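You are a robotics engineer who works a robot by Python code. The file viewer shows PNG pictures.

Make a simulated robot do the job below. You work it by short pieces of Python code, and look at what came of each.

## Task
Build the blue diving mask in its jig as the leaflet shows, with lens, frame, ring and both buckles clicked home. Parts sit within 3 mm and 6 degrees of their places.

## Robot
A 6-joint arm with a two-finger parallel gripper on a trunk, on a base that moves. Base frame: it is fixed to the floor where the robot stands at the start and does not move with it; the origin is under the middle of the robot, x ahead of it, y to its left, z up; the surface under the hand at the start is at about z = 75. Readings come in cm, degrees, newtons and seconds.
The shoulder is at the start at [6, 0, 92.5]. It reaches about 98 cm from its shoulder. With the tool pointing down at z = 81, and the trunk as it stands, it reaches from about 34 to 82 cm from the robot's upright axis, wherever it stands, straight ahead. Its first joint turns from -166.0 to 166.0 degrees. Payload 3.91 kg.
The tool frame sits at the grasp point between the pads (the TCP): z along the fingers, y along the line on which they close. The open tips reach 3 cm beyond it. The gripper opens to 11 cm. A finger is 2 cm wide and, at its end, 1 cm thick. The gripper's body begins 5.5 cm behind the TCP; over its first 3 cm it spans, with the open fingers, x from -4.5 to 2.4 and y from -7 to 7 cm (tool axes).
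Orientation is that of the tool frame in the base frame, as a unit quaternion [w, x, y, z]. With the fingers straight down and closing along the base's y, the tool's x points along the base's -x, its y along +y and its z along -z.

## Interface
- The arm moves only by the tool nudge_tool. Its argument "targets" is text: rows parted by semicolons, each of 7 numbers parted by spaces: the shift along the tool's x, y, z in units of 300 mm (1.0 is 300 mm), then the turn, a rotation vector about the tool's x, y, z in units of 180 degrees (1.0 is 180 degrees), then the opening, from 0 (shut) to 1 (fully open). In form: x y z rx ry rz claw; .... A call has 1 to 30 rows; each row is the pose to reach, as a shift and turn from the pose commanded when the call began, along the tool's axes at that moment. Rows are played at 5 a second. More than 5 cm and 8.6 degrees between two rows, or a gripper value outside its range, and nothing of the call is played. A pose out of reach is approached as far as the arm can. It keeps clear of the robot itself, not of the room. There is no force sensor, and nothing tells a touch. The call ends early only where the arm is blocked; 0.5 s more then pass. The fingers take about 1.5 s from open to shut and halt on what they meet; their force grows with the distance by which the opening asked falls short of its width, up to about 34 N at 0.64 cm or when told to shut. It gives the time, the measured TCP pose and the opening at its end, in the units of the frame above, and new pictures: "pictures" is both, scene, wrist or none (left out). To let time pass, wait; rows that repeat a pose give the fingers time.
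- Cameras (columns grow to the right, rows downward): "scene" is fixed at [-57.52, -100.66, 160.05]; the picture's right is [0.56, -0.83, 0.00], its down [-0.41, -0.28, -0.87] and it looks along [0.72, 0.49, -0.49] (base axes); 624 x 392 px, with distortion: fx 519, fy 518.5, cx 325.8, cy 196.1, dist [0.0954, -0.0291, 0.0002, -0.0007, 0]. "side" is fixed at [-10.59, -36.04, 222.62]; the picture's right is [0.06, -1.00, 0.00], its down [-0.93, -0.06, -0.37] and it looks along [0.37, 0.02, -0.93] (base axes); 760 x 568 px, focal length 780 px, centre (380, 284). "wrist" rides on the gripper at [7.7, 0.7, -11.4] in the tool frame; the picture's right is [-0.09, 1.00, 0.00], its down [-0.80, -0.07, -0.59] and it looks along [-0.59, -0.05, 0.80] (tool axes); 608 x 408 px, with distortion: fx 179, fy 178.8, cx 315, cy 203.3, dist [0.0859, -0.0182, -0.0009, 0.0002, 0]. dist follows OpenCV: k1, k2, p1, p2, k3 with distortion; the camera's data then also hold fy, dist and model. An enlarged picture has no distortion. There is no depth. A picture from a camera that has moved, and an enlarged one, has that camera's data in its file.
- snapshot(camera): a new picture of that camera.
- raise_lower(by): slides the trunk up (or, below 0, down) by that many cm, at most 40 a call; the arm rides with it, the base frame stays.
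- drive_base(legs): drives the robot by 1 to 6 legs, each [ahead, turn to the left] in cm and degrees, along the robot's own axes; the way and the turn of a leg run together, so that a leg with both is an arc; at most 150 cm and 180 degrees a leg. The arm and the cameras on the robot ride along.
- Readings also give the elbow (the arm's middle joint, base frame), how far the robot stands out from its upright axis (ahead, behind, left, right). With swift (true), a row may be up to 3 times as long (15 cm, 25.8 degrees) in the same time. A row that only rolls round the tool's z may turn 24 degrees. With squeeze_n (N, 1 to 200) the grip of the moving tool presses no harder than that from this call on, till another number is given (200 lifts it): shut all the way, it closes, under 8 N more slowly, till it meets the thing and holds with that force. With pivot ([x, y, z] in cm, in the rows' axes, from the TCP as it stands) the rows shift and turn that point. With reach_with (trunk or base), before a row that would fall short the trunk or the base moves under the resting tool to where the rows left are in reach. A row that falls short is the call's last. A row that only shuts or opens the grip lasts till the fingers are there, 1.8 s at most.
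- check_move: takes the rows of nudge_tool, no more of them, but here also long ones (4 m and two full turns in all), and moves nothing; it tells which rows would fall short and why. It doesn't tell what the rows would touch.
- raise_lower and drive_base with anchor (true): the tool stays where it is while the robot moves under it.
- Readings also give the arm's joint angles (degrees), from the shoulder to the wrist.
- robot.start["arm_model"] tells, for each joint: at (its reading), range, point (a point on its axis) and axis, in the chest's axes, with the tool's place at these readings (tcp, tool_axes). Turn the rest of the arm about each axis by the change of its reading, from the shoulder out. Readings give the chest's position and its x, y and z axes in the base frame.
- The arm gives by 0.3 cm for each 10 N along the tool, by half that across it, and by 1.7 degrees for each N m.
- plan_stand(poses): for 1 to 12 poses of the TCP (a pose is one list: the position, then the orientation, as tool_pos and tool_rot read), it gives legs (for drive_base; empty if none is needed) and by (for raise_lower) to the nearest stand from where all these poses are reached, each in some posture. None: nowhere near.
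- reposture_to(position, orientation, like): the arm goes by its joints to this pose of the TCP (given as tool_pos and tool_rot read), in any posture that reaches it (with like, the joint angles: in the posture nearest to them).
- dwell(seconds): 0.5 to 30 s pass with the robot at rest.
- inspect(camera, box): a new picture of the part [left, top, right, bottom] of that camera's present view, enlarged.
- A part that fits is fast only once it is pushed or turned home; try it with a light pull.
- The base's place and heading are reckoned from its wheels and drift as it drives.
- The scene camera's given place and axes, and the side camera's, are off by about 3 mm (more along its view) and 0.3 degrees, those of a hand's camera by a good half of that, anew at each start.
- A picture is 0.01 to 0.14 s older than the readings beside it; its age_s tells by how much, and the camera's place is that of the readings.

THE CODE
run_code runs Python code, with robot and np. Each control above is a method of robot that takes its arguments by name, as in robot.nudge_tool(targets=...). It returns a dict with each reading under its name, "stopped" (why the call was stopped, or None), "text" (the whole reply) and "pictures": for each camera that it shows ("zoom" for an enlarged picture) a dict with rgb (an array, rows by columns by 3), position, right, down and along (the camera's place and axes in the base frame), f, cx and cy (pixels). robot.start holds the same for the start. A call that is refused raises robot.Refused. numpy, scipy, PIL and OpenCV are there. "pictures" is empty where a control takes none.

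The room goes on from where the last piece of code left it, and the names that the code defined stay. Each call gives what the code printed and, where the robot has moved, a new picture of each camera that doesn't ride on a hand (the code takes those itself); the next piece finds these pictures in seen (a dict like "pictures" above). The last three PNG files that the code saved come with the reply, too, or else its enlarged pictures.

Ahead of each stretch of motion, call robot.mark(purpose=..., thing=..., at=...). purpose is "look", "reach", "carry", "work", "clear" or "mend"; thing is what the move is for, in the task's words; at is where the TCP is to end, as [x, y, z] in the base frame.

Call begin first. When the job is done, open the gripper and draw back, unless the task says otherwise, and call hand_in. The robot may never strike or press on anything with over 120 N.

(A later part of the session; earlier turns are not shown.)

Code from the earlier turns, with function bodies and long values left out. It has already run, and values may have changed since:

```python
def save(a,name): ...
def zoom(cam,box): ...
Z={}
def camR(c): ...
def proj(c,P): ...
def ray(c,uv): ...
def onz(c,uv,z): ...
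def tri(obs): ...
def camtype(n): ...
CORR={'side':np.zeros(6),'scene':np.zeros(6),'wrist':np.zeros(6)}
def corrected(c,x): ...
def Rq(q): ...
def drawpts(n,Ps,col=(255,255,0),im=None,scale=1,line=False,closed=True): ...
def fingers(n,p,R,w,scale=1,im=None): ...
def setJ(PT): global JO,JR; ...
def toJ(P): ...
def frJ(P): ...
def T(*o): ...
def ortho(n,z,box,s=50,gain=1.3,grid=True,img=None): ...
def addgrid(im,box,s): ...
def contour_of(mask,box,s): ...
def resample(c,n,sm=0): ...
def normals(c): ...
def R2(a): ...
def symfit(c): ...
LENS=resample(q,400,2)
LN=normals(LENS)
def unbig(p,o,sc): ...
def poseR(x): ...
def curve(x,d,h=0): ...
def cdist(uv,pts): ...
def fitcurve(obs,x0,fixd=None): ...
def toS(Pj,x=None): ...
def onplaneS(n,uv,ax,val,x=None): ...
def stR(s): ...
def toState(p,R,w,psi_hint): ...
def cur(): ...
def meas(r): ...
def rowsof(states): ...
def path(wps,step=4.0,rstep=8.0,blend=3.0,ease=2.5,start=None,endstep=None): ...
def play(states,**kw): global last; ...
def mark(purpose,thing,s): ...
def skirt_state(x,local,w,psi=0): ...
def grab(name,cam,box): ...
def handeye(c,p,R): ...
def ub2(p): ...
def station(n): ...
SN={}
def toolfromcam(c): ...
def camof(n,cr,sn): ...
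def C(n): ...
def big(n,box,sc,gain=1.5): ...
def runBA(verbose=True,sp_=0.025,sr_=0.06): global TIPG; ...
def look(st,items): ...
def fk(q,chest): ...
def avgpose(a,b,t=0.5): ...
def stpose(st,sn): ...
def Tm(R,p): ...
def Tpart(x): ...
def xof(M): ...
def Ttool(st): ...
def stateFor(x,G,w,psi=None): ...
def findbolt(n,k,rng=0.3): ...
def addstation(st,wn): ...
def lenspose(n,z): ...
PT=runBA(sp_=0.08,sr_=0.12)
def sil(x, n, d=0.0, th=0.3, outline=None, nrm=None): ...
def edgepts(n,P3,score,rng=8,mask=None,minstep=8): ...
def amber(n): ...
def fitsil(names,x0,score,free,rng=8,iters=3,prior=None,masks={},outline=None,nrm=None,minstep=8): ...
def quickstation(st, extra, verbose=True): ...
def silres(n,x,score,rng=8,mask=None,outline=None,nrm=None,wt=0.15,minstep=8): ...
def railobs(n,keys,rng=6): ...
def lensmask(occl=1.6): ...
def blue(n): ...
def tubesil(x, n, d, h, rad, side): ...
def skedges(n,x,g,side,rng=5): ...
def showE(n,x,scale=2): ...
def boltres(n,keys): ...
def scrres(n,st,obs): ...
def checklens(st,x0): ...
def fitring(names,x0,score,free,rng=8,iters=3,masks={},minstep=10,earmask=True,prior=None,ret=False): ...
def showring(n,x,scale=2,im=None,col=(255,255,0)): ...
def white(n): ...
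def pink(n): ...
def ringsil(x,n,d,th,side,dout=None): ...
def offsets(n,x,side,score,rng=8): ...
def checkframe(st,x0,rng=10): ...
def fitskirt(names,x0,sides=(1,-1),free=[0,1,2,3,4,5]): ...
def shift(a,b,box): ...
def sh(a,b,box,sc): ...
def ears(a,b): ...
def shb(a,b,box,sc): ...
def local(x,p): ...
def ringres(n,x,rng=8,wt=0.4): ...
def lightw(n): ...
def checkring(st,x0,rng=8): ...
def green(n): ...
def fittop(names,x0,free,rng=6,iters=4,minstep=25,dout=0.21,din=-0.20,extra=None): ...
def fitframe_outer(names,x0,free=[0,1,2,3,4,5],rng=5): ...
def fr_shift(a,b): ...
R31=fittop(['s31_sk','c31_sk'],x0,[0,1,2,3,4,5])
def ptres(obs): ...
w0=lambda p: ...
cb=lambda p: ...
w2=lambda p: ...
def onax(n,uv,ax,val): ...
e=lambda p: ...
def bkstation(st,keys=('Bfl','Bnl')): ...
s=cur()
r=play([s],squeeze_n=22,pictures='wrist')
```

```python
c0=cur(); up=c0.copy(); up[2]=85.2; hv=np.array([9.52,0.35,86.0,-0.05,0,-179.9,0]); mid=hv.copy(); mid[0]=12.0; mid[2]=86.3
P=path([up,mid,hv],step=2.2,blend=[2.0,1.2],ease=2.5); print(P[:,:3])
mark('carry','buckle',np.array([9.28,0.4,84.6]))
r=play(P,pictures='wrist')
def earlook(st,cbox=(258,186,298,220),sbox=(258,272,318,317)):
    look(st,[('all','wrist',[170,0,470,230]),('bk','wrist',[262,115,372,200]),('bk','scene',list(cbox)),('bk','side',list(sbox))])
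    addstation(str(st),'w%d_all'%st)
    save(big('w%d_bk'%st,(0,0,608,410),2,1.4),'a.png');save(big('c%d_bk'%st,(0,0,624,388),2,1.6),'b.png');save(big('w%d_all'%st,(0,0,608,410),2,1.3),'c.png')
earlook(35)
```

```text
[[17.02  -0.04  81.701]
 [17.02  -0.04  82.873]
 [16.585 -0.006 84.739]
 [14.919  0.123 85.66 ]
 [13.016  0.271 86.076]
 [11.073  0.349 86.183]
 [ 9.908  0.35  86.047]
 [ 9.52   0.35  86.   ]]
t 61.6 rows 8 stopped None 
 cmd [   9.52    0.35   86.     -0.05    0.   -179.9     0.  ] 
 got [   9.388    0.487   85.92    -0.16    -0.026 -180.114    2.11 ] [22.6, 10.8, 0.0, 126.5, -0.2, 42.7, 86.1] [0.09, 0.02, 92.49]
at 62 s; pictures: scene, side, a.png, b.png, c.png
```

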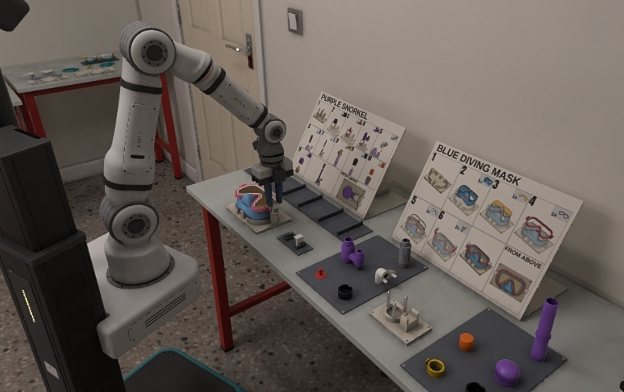

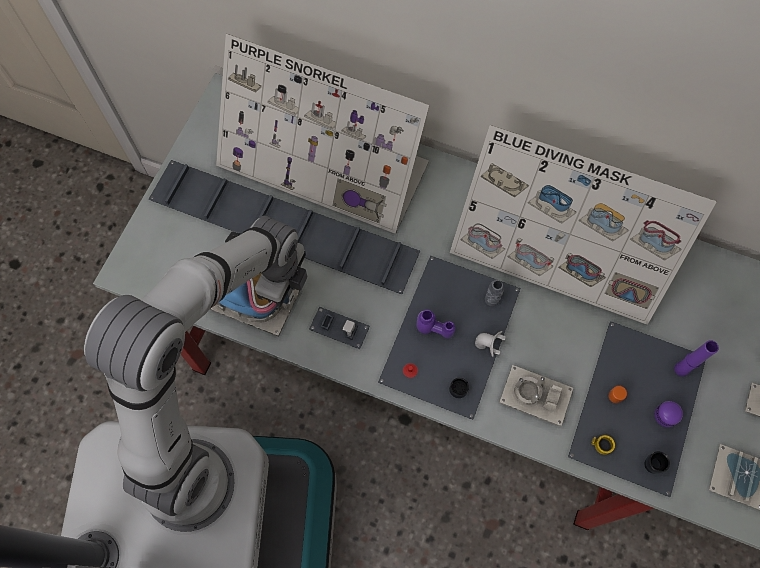

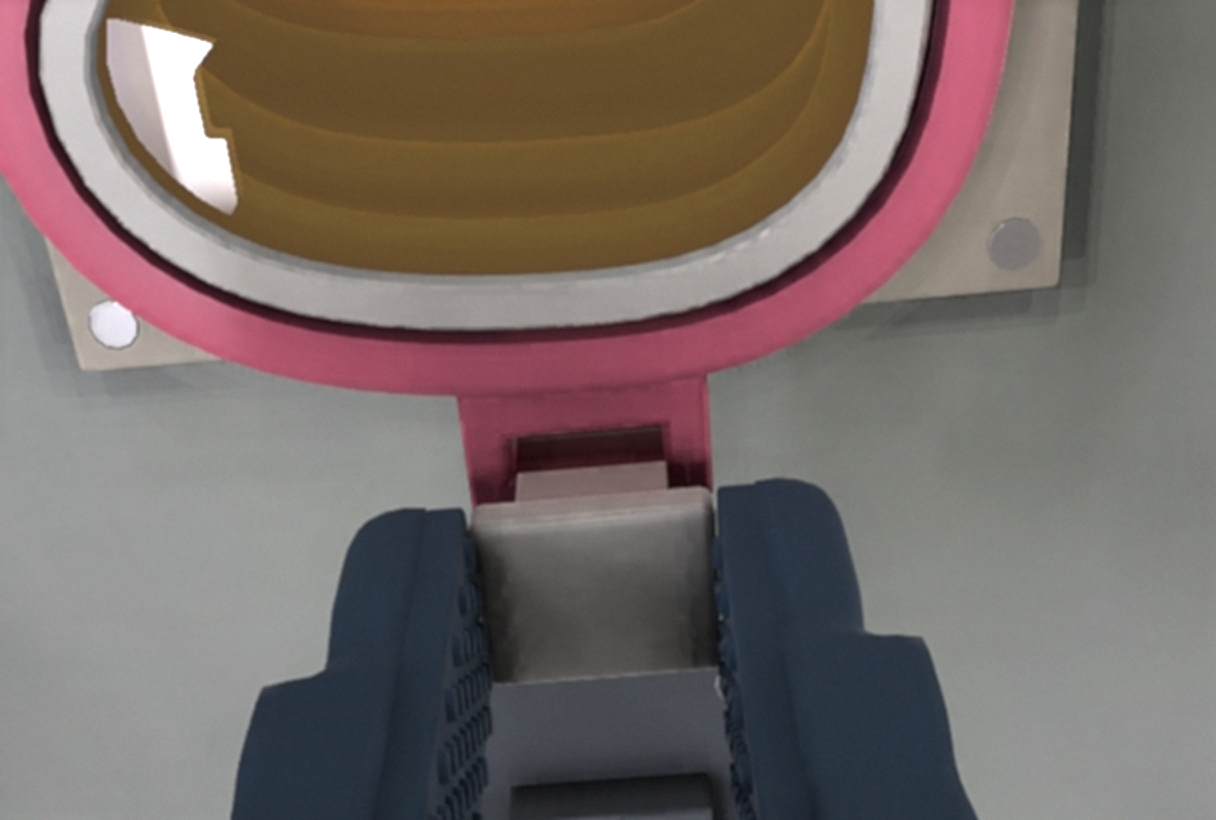

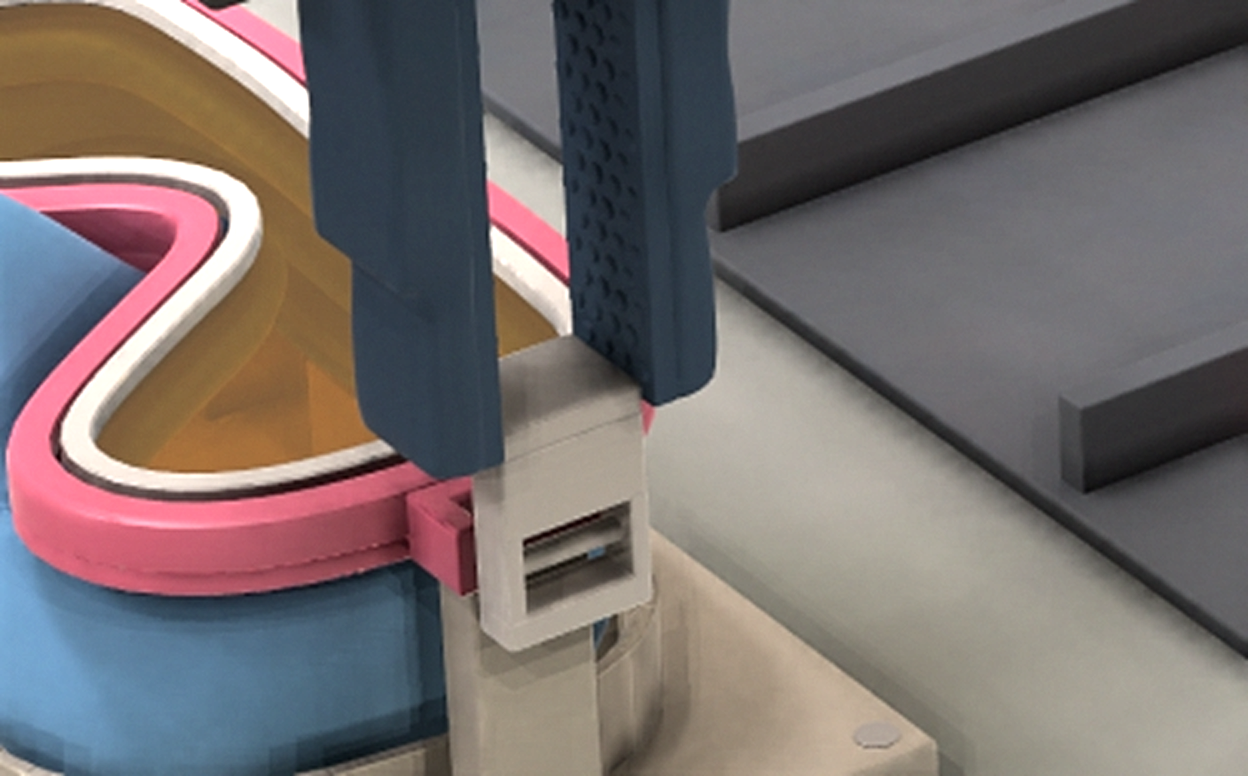

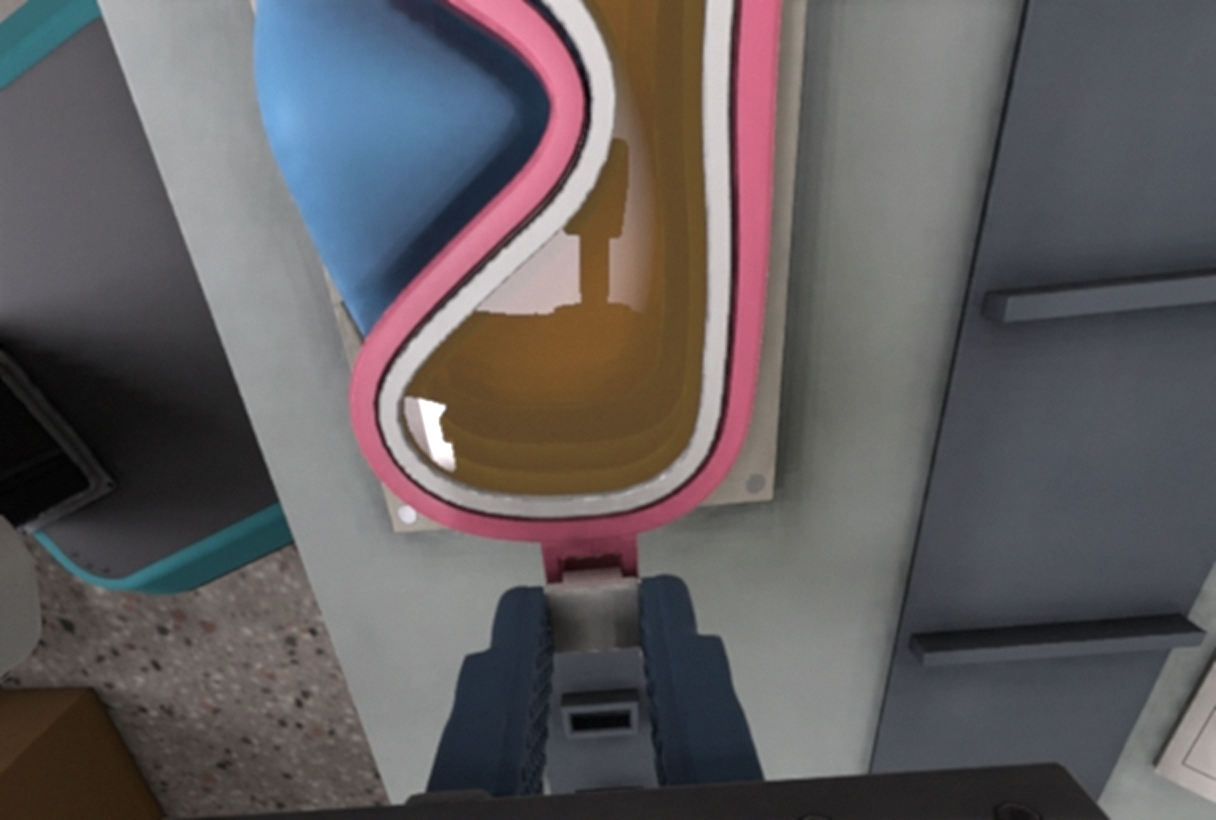

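```python
def topres(n,x,rng=6,wt=0.25):
    P=[];E=[]
    cam=toS(toJ(C(n)['position']),x)
    for sd,d in ((1,0.21),(-1,-0.2)):
        p=np.c_[LENS+d*LN,np.zeros(400)]@poseR(x).T+x[:3]; el=np.sum((cam[:2]-LENS)*LN*sd,1)/cam[2]
        e_=edgepts(n,p,green(n)*sd,rng,el<0.05,25)[0]
        if len(e_): P.append(frJ(p));E.append(e_)
    return lambda sn: wt*np.concatenate([np.clip(cdist(proj(camof(n,CORR,sn),p),e),-20,20) for p,e in zip(P,E)])
def tipres(n,st,w,obs):
    def f(sn):
        p,R=stpose(st,sn); return np.concatenate([(proj(C(n),p+R@np.array([sx*TIPG[0],sy*(w/2+TIPG[1]),3]))[0]-ub2(uv))/1.0 for sx,sy,uv in obs])
    return f
RF=R31.copy(); RF[3]=-0.2
b=ptres([('w35_bk','Jnr',ub2((113.5,325))),('w35_bk','Jfr',ub2((1014,244)))]); tp=tipres('c35_bk','35',2.11,[(-1,1,(655,406)),(-1,-1,(503,464))])
for it in range(2):
    tr=topres('w35_all',RF); quickstation('35',lambda sn:np.r_[b(sn),tr(sn),tp(sn)])
Tt=Ttool('35'); 
def tool_ray_pt(n,st,uv,zt):
    p,R=stpose(st,SN); c=C(n); o=(np.array(c['position'])-p)@R; d=ray(c,uv)@R; q=o+d*((zt-o[2])/d[:,2])[:,None]; return q,toJ(p+q@R.T)
print('tongue',tool_ray_pt('w35_bk','35',[ub2((517,474)),ub2((666,461))],4.05))
print('slot mouth',toJ(onz(C('w35_bk'),[ub2((513,438)),ub2((664,425))],81.47)))
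print('ear sides',toJ(onz(C('w35_bk'),[ub2((458,397)),ub2((707,375)),ub2((470,500)),ub2((711,480))],81.42)))
print('leg bottom outer corners',onax('c35_bk',[ub2((514,652))],1,toState(*stpose('35',SN),0,-180)[1]-1.09),onax('c35_bk',[ub2((482,628))],1,toState(*stpose('35',SN),0,-180)[1]-1.09))
```

```text
35 true [   9.367    0.45    85.994    0.015    0.029 -180.095] cmd [   9.52    0.35   86.     -0.05    0.   -179.9 ] rms 0.24
35 true [   9.367    0.45    85.994    0.015    0.029 -180.094] cmd [   9.52    0.35   86.     -0.05    0.   -179.9 ] rms 0.24
tongue (array([[ 0.779, -0.718,  4.05 ],
       [ 0.787,  0.698,  4.05 ]]), array([[ 8.585, -0.266, 81.944],
       [ 8.579,  1.15 , 81.944]]))
slot mouth [[ 8.424 -0.302 81.47 ]
 [ 8.422  1.157 81.47 ]]
ear sides [[ 7.986 -0.781 81.42 ]
 [ 7.981  1.595 81.42 ]
 [ 9.054 -0.806 81.42 ]
 [ 9.054  1.581 81.42 ]]
leg bottom outer corners [[10.16  -0.64  80.075]] [[ 9.394 -0.64  80.06 ]]
at 62 s; pictures: none, as the robot has not moved
```

```python
s=cur(); s[0]-=0.08; s[1]-=0.035; rows=[]
for z in (85.75,85.45,85.15):
    t=s.copy(); t[2]=z; rows.append(t)
r=play(rows,pictures='wrist')
earlook(36)
tr=topres('w36_all',RF); quickstation('36',tr); tr=topres('w36_all',RF,4); quickstation('36',tr)
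```

```text
t 62.5 rows 3 stopped None 
 cmd [   9.44     0.315   85.15    -0.05     0.    -179.9      0.   ] 
 got [   9.335    0.395   85.22    -0.093    0.067 -180.114    2.11 ] [22.7, 11.5, 0.0, 127.0, 0.0, 41.5, 85.9] [0.1, 0.02, 92.49]
36 true [   9.354    0.443   85.27    -0.019   -0.019 -180.13 ] cmd [   9.44     0.315   85.15    -0.05     0.    -179.9  ] rms 0.16
36 true [   9.356    0.443   85.269   -0.019   -0.018 -180.129] cmd [   9.44     0.315   85.15    -0.05     0.    -179.9  ] rms 0.13
at 63 s; pictures: scene, side, a.png, b.png, c.png
```

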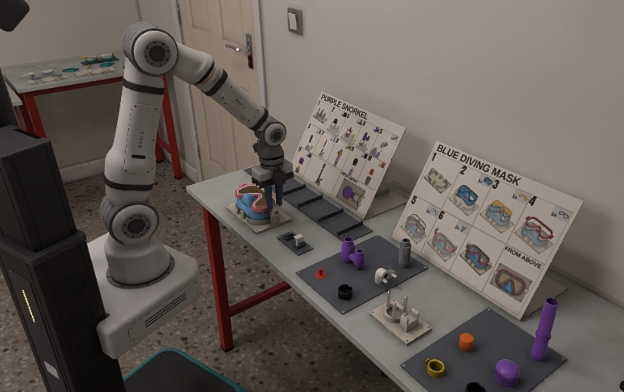

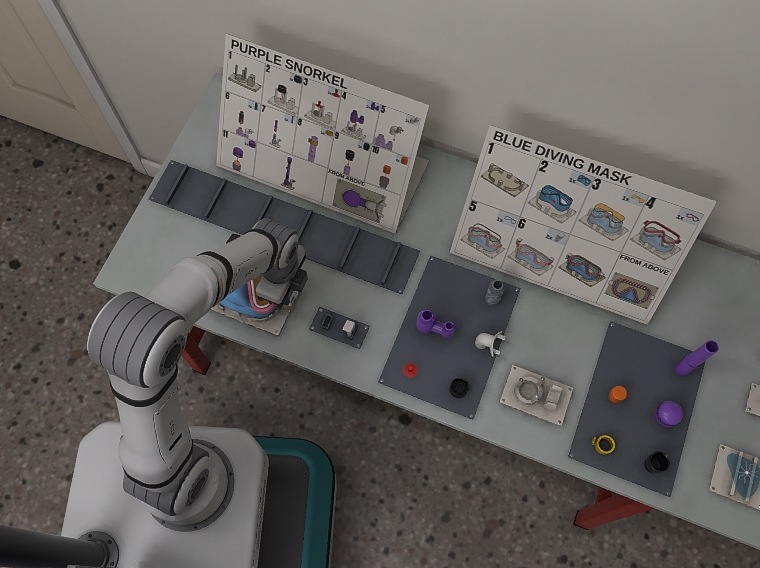

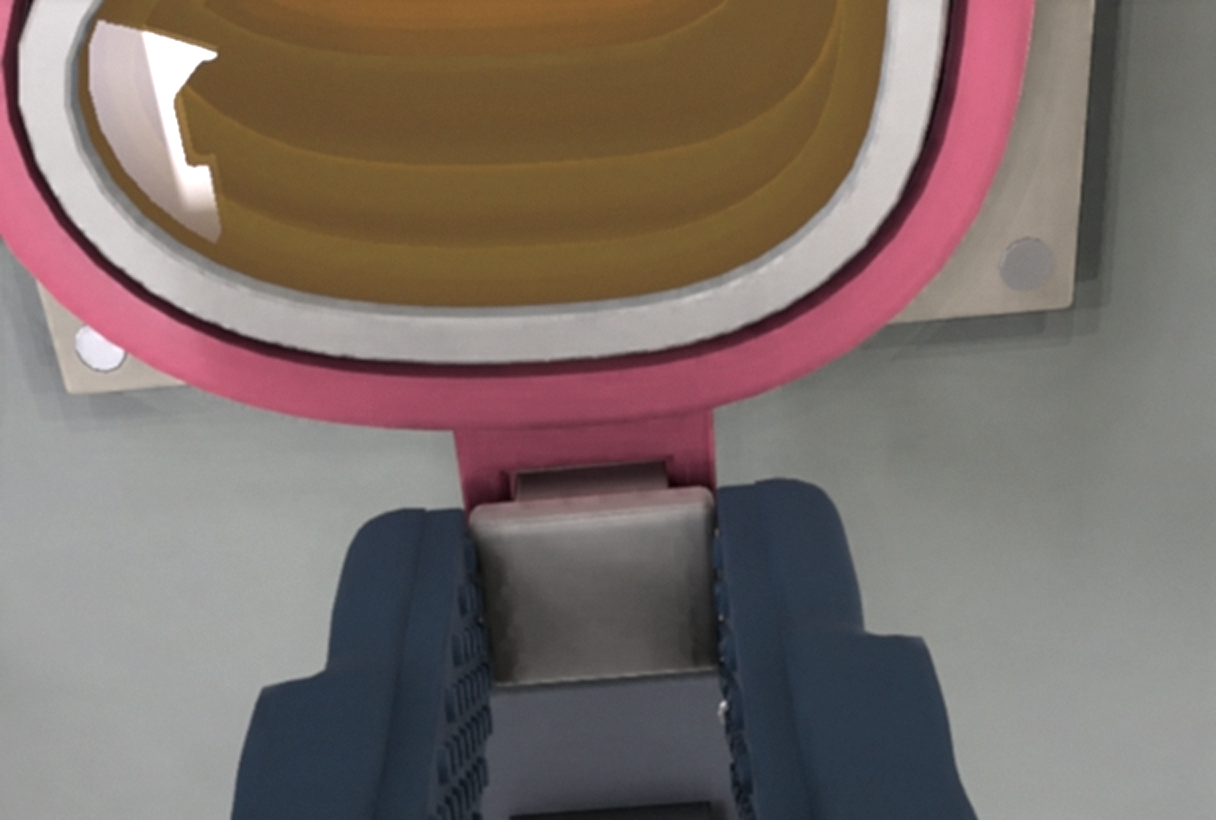

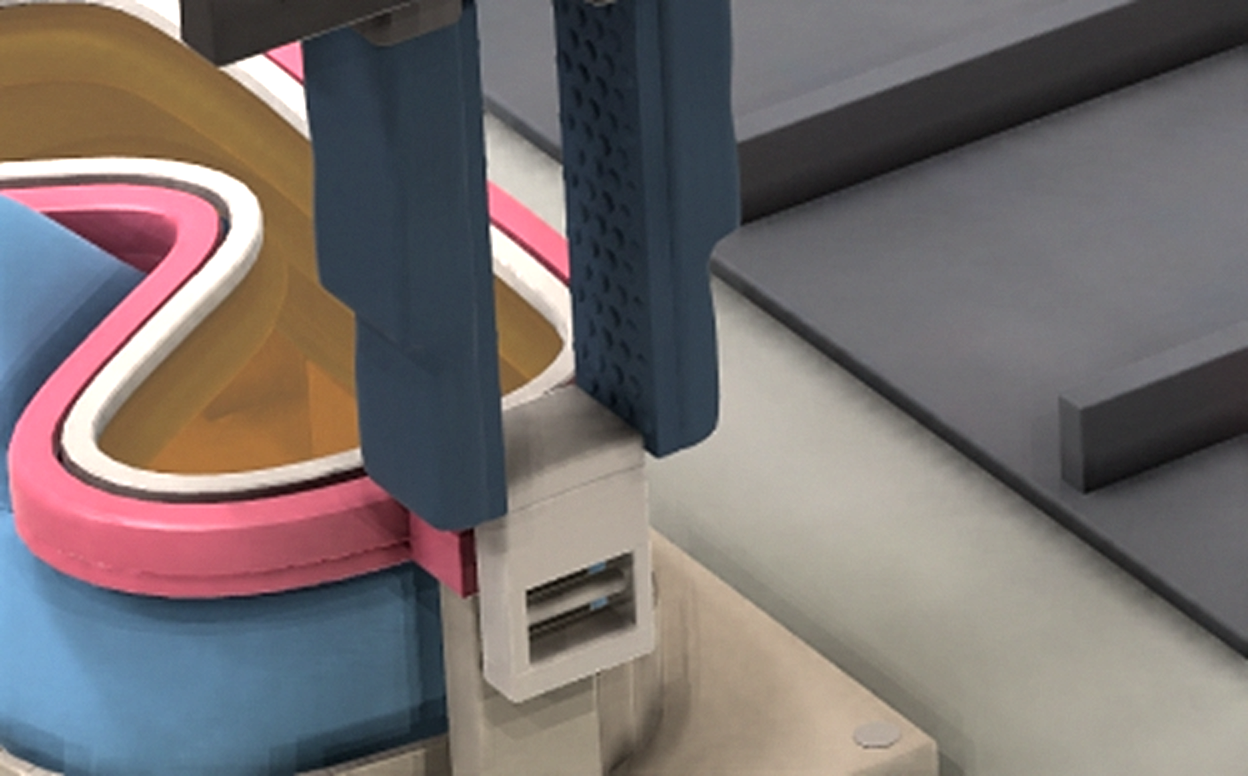

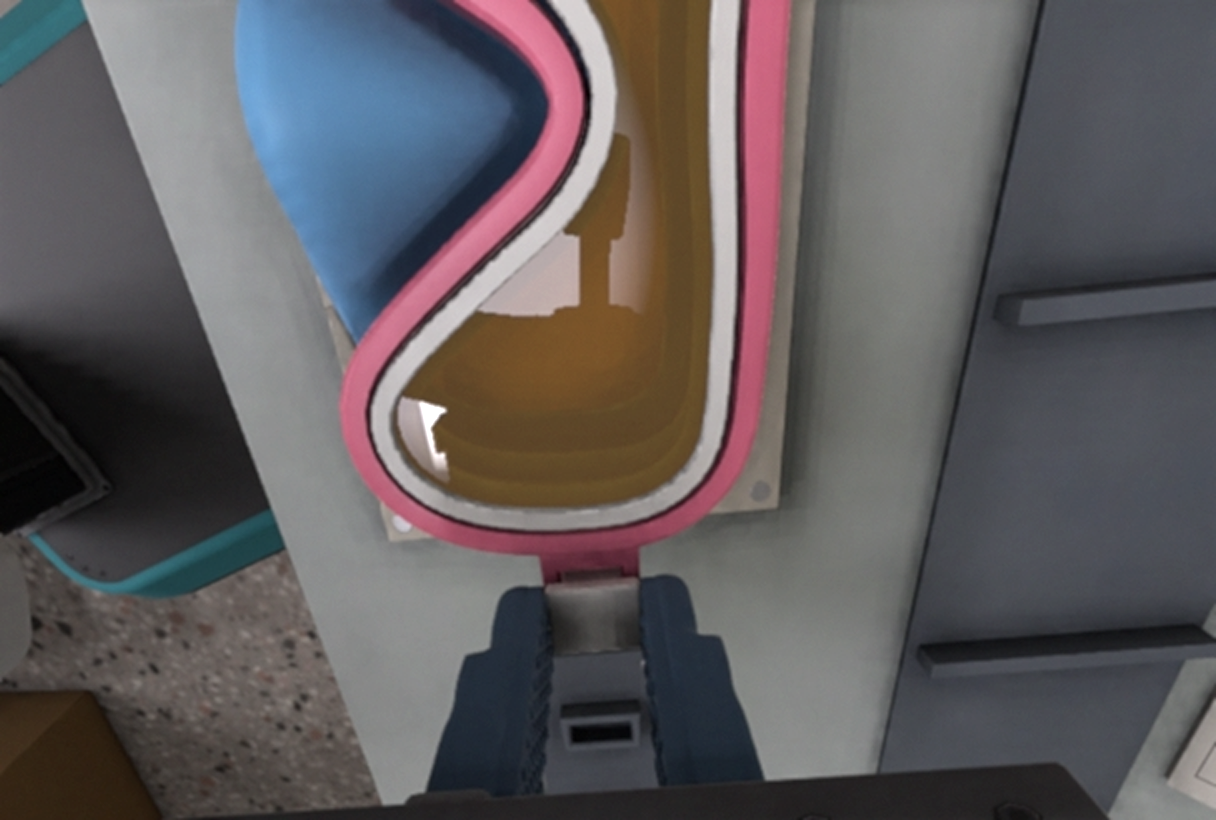

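```python
s=cur(); s[0]-=0.07; s[1]-=0.02; rows=[]
for z in (85.1,84.9,84.65):
    t=s.copy(); t[2]=z; rows.append(t)
r=play(rows,pictures='wrist')
earlook(37)
tr=topres('w37_all',RF); quickstation('37',tr,False); tr=topres('w37_all',RF,4); quickstation('37',tr)
```

```text
t 63.4 rows 3 stopped None 
 cmd [   9.37     0.295   84.65    -0.05     0.    -179.9      0.   ] 
 got [   9.268    0.278   84.67    -0.16    -0.026 -180.114    2.11 ] [22.6, 12.0, 0.0, 127.3, -0.1, 40.6, 86.1] [0.08, 0.02, 92.5]
37 true [   9.308    0.403   84.762   -0.046   -0.002 -180.111] cmd [   9.37     0.295   84.65    -0.05     0.    -179.9  ] rms 0.16
at 63 s; pictures: scene, side, a.png, b.png, c.png
```

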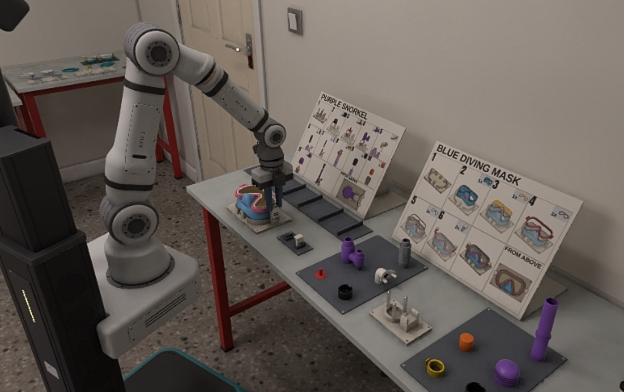

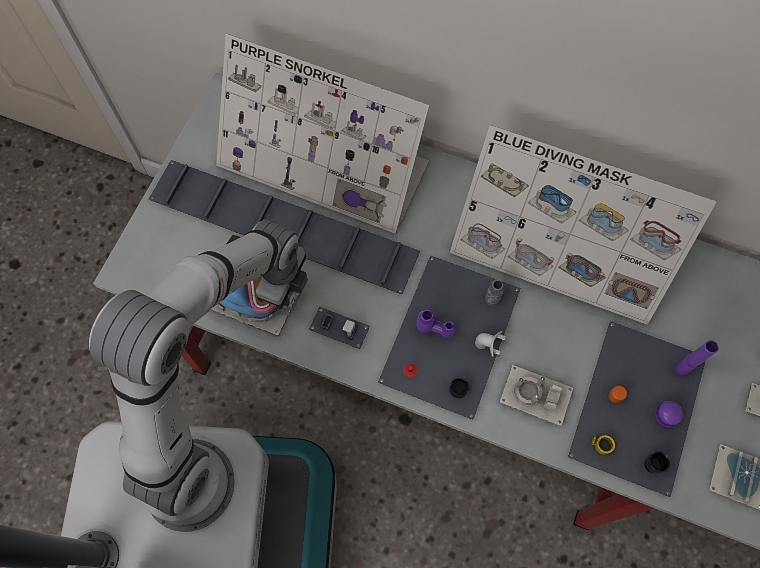

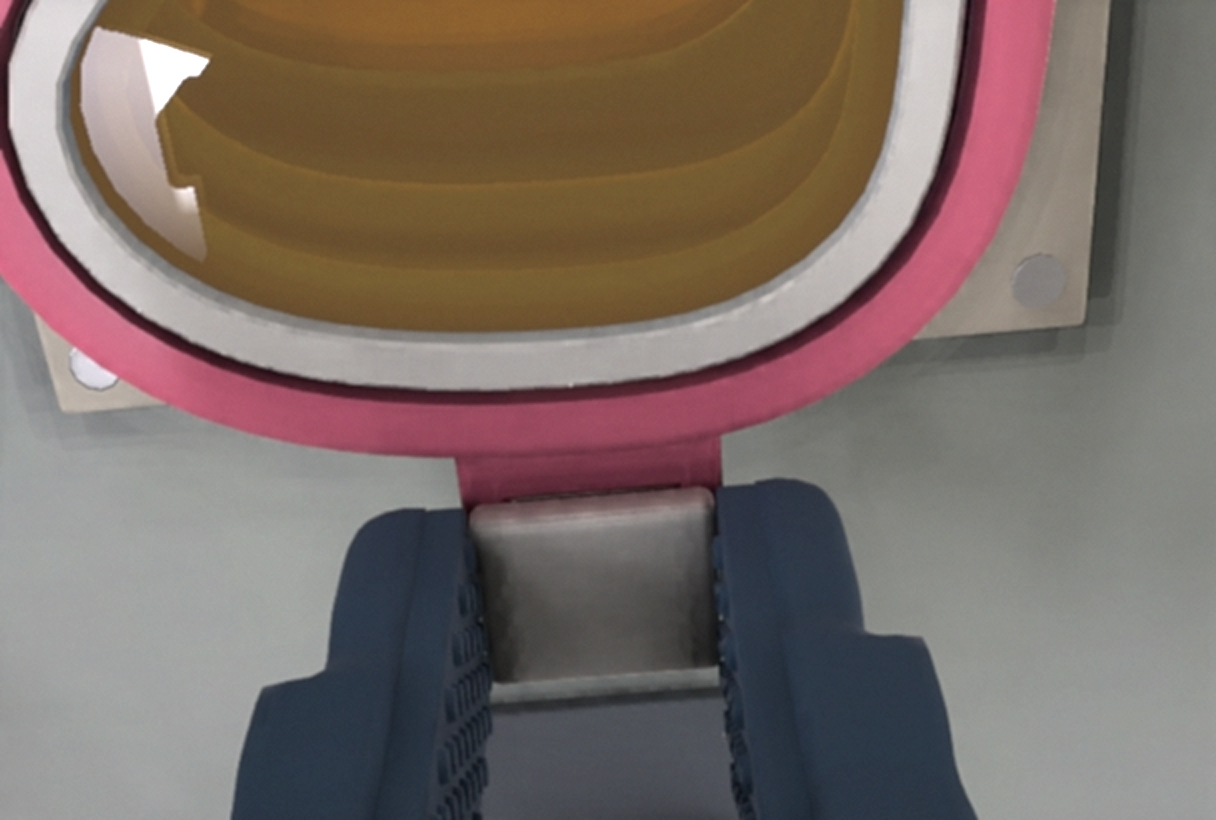

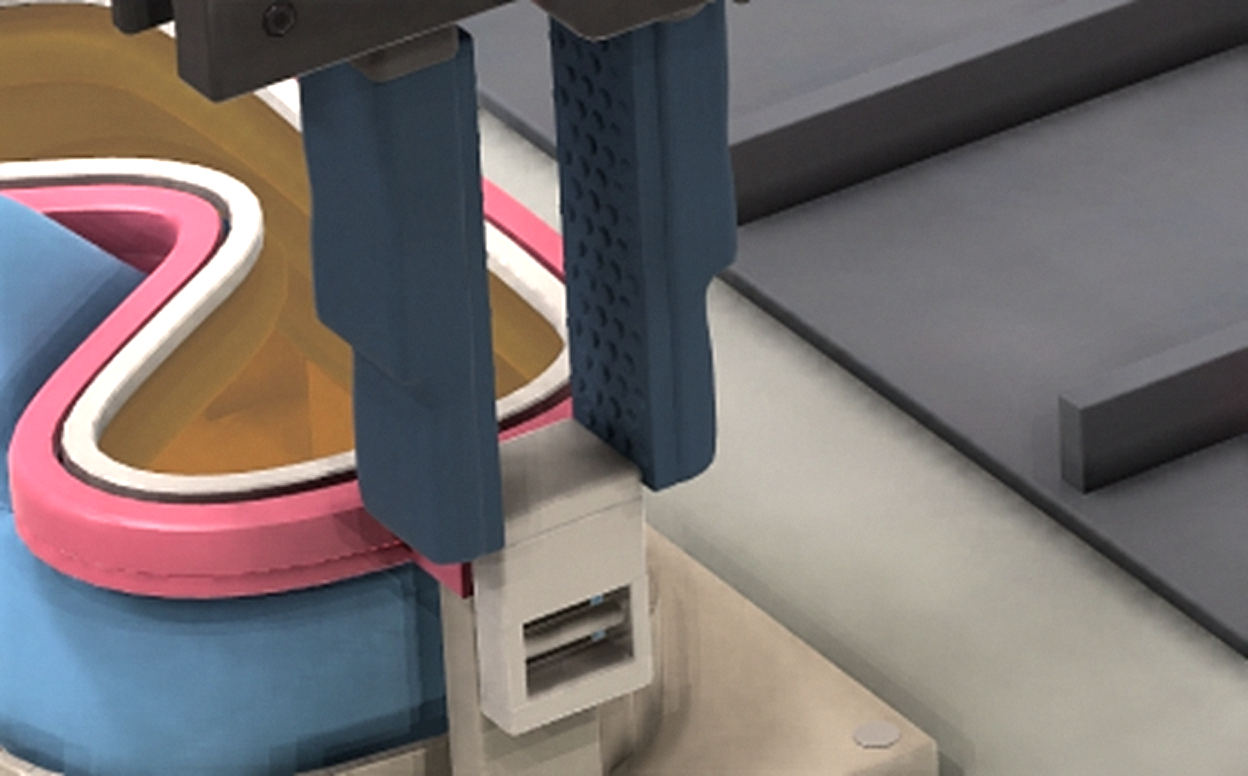

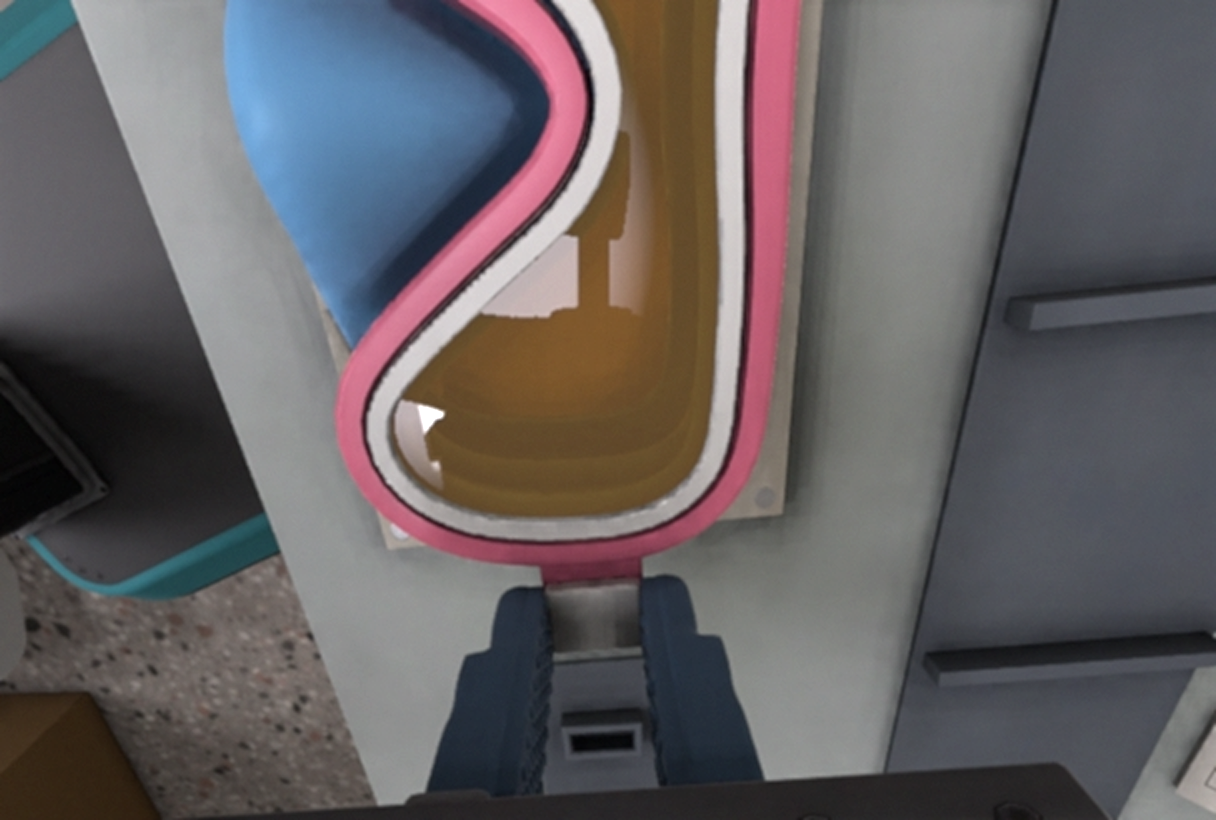

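```python
print(cur())
print([k for k in Z.keys()][-20:])
```

```text
[   9.37     0.295   84.65    -0.05     0.    -179.9      0.   ]
['w32_ear', 'w32_bk2', 'w33_all', 'w33_bk', 'c33_bk', 'w34_all', 'w34_bk', 'c34_bk', 'w35_all', 'w35_bk', 'c35_bk', 's35_bk', 'w36_all', 'w36_bk', 'c36_bk', 's36_bk', 'w37_all', 'w37_bk', 'c37_bk', 's37_bk']
at 63 s; pictures: none, as the robot has not moved
```

```python
save(big('w37_bk',(0,0,608,410),2,1.4),'a.png');save(big('c37_bk',(0,0,624,388),2,1.6),'b.png');save(big('s37_bk',(0,0,760,568),1,1.3),'c.png')
```

```text
at 63 s; pictures: a.png, b.png, c.png
```

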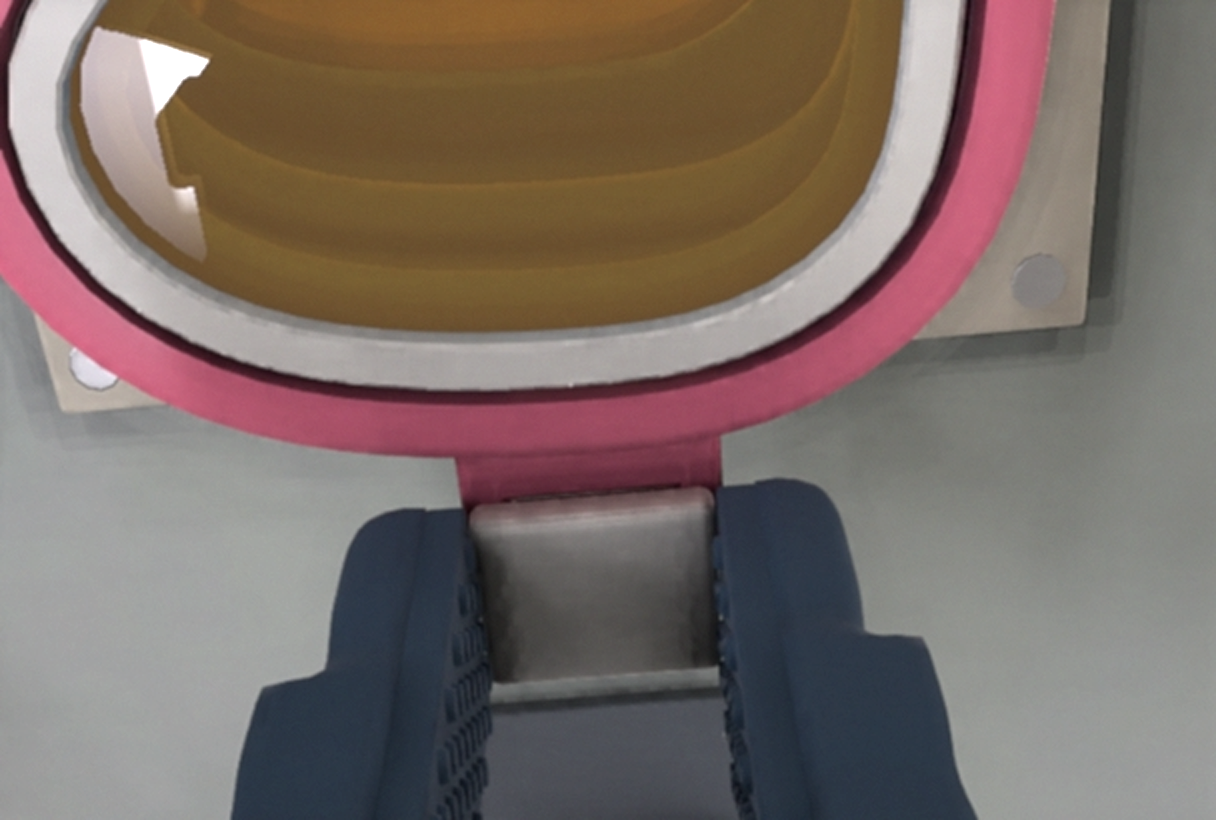

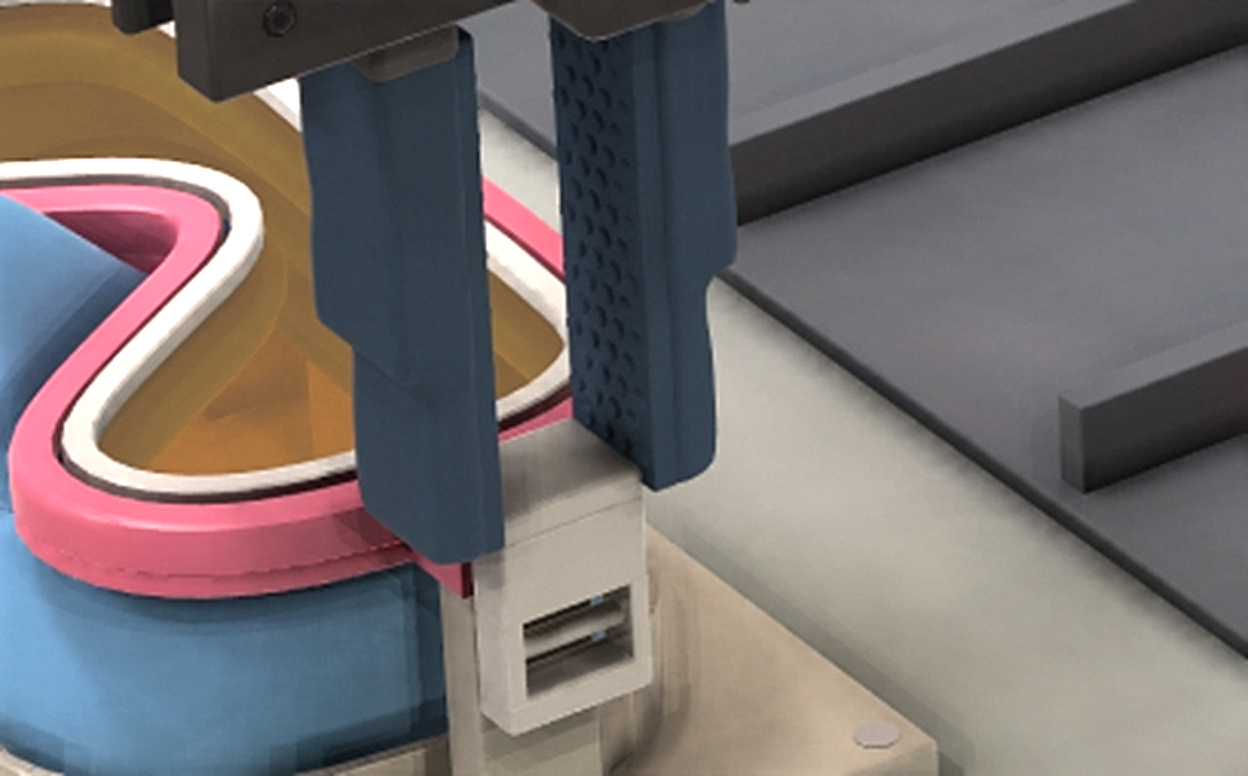

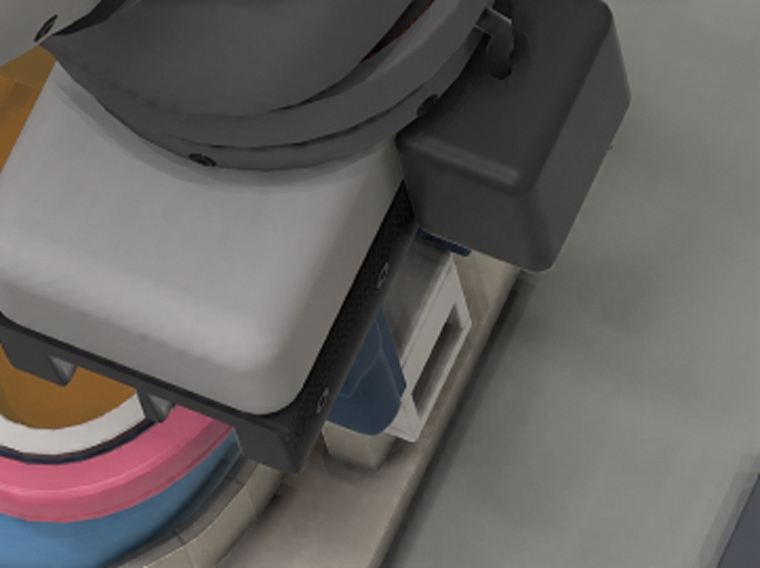

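```python
s=cur().copy(); s[6]=0
tg=s.copy(); tg[2]=83.9
mark('work','buckle',tg)
rows=[]
for z in (84.5,84.3,84.1,83.9):
    q=s.copy(); q[2]=z; rows.append(q)
play(rows,squeeze_n=22)
earlook(38)
```

```text
t 64.5 rows 4 stopped None 
 cmd [   9.37     0.295   83.9     -0.05     0.    -179.9      0.   ] 
 got [   9.528    0.291   84.54     0.119   -0.227 -180.02     2.1  ] [22.7, 12.3, 0.0, 127.4, -0.2, 40.0, 86.0] [0.07, 0.05, 92.53]
at 65 s; pictures: scene, side, a.png, b.png, c.png
```

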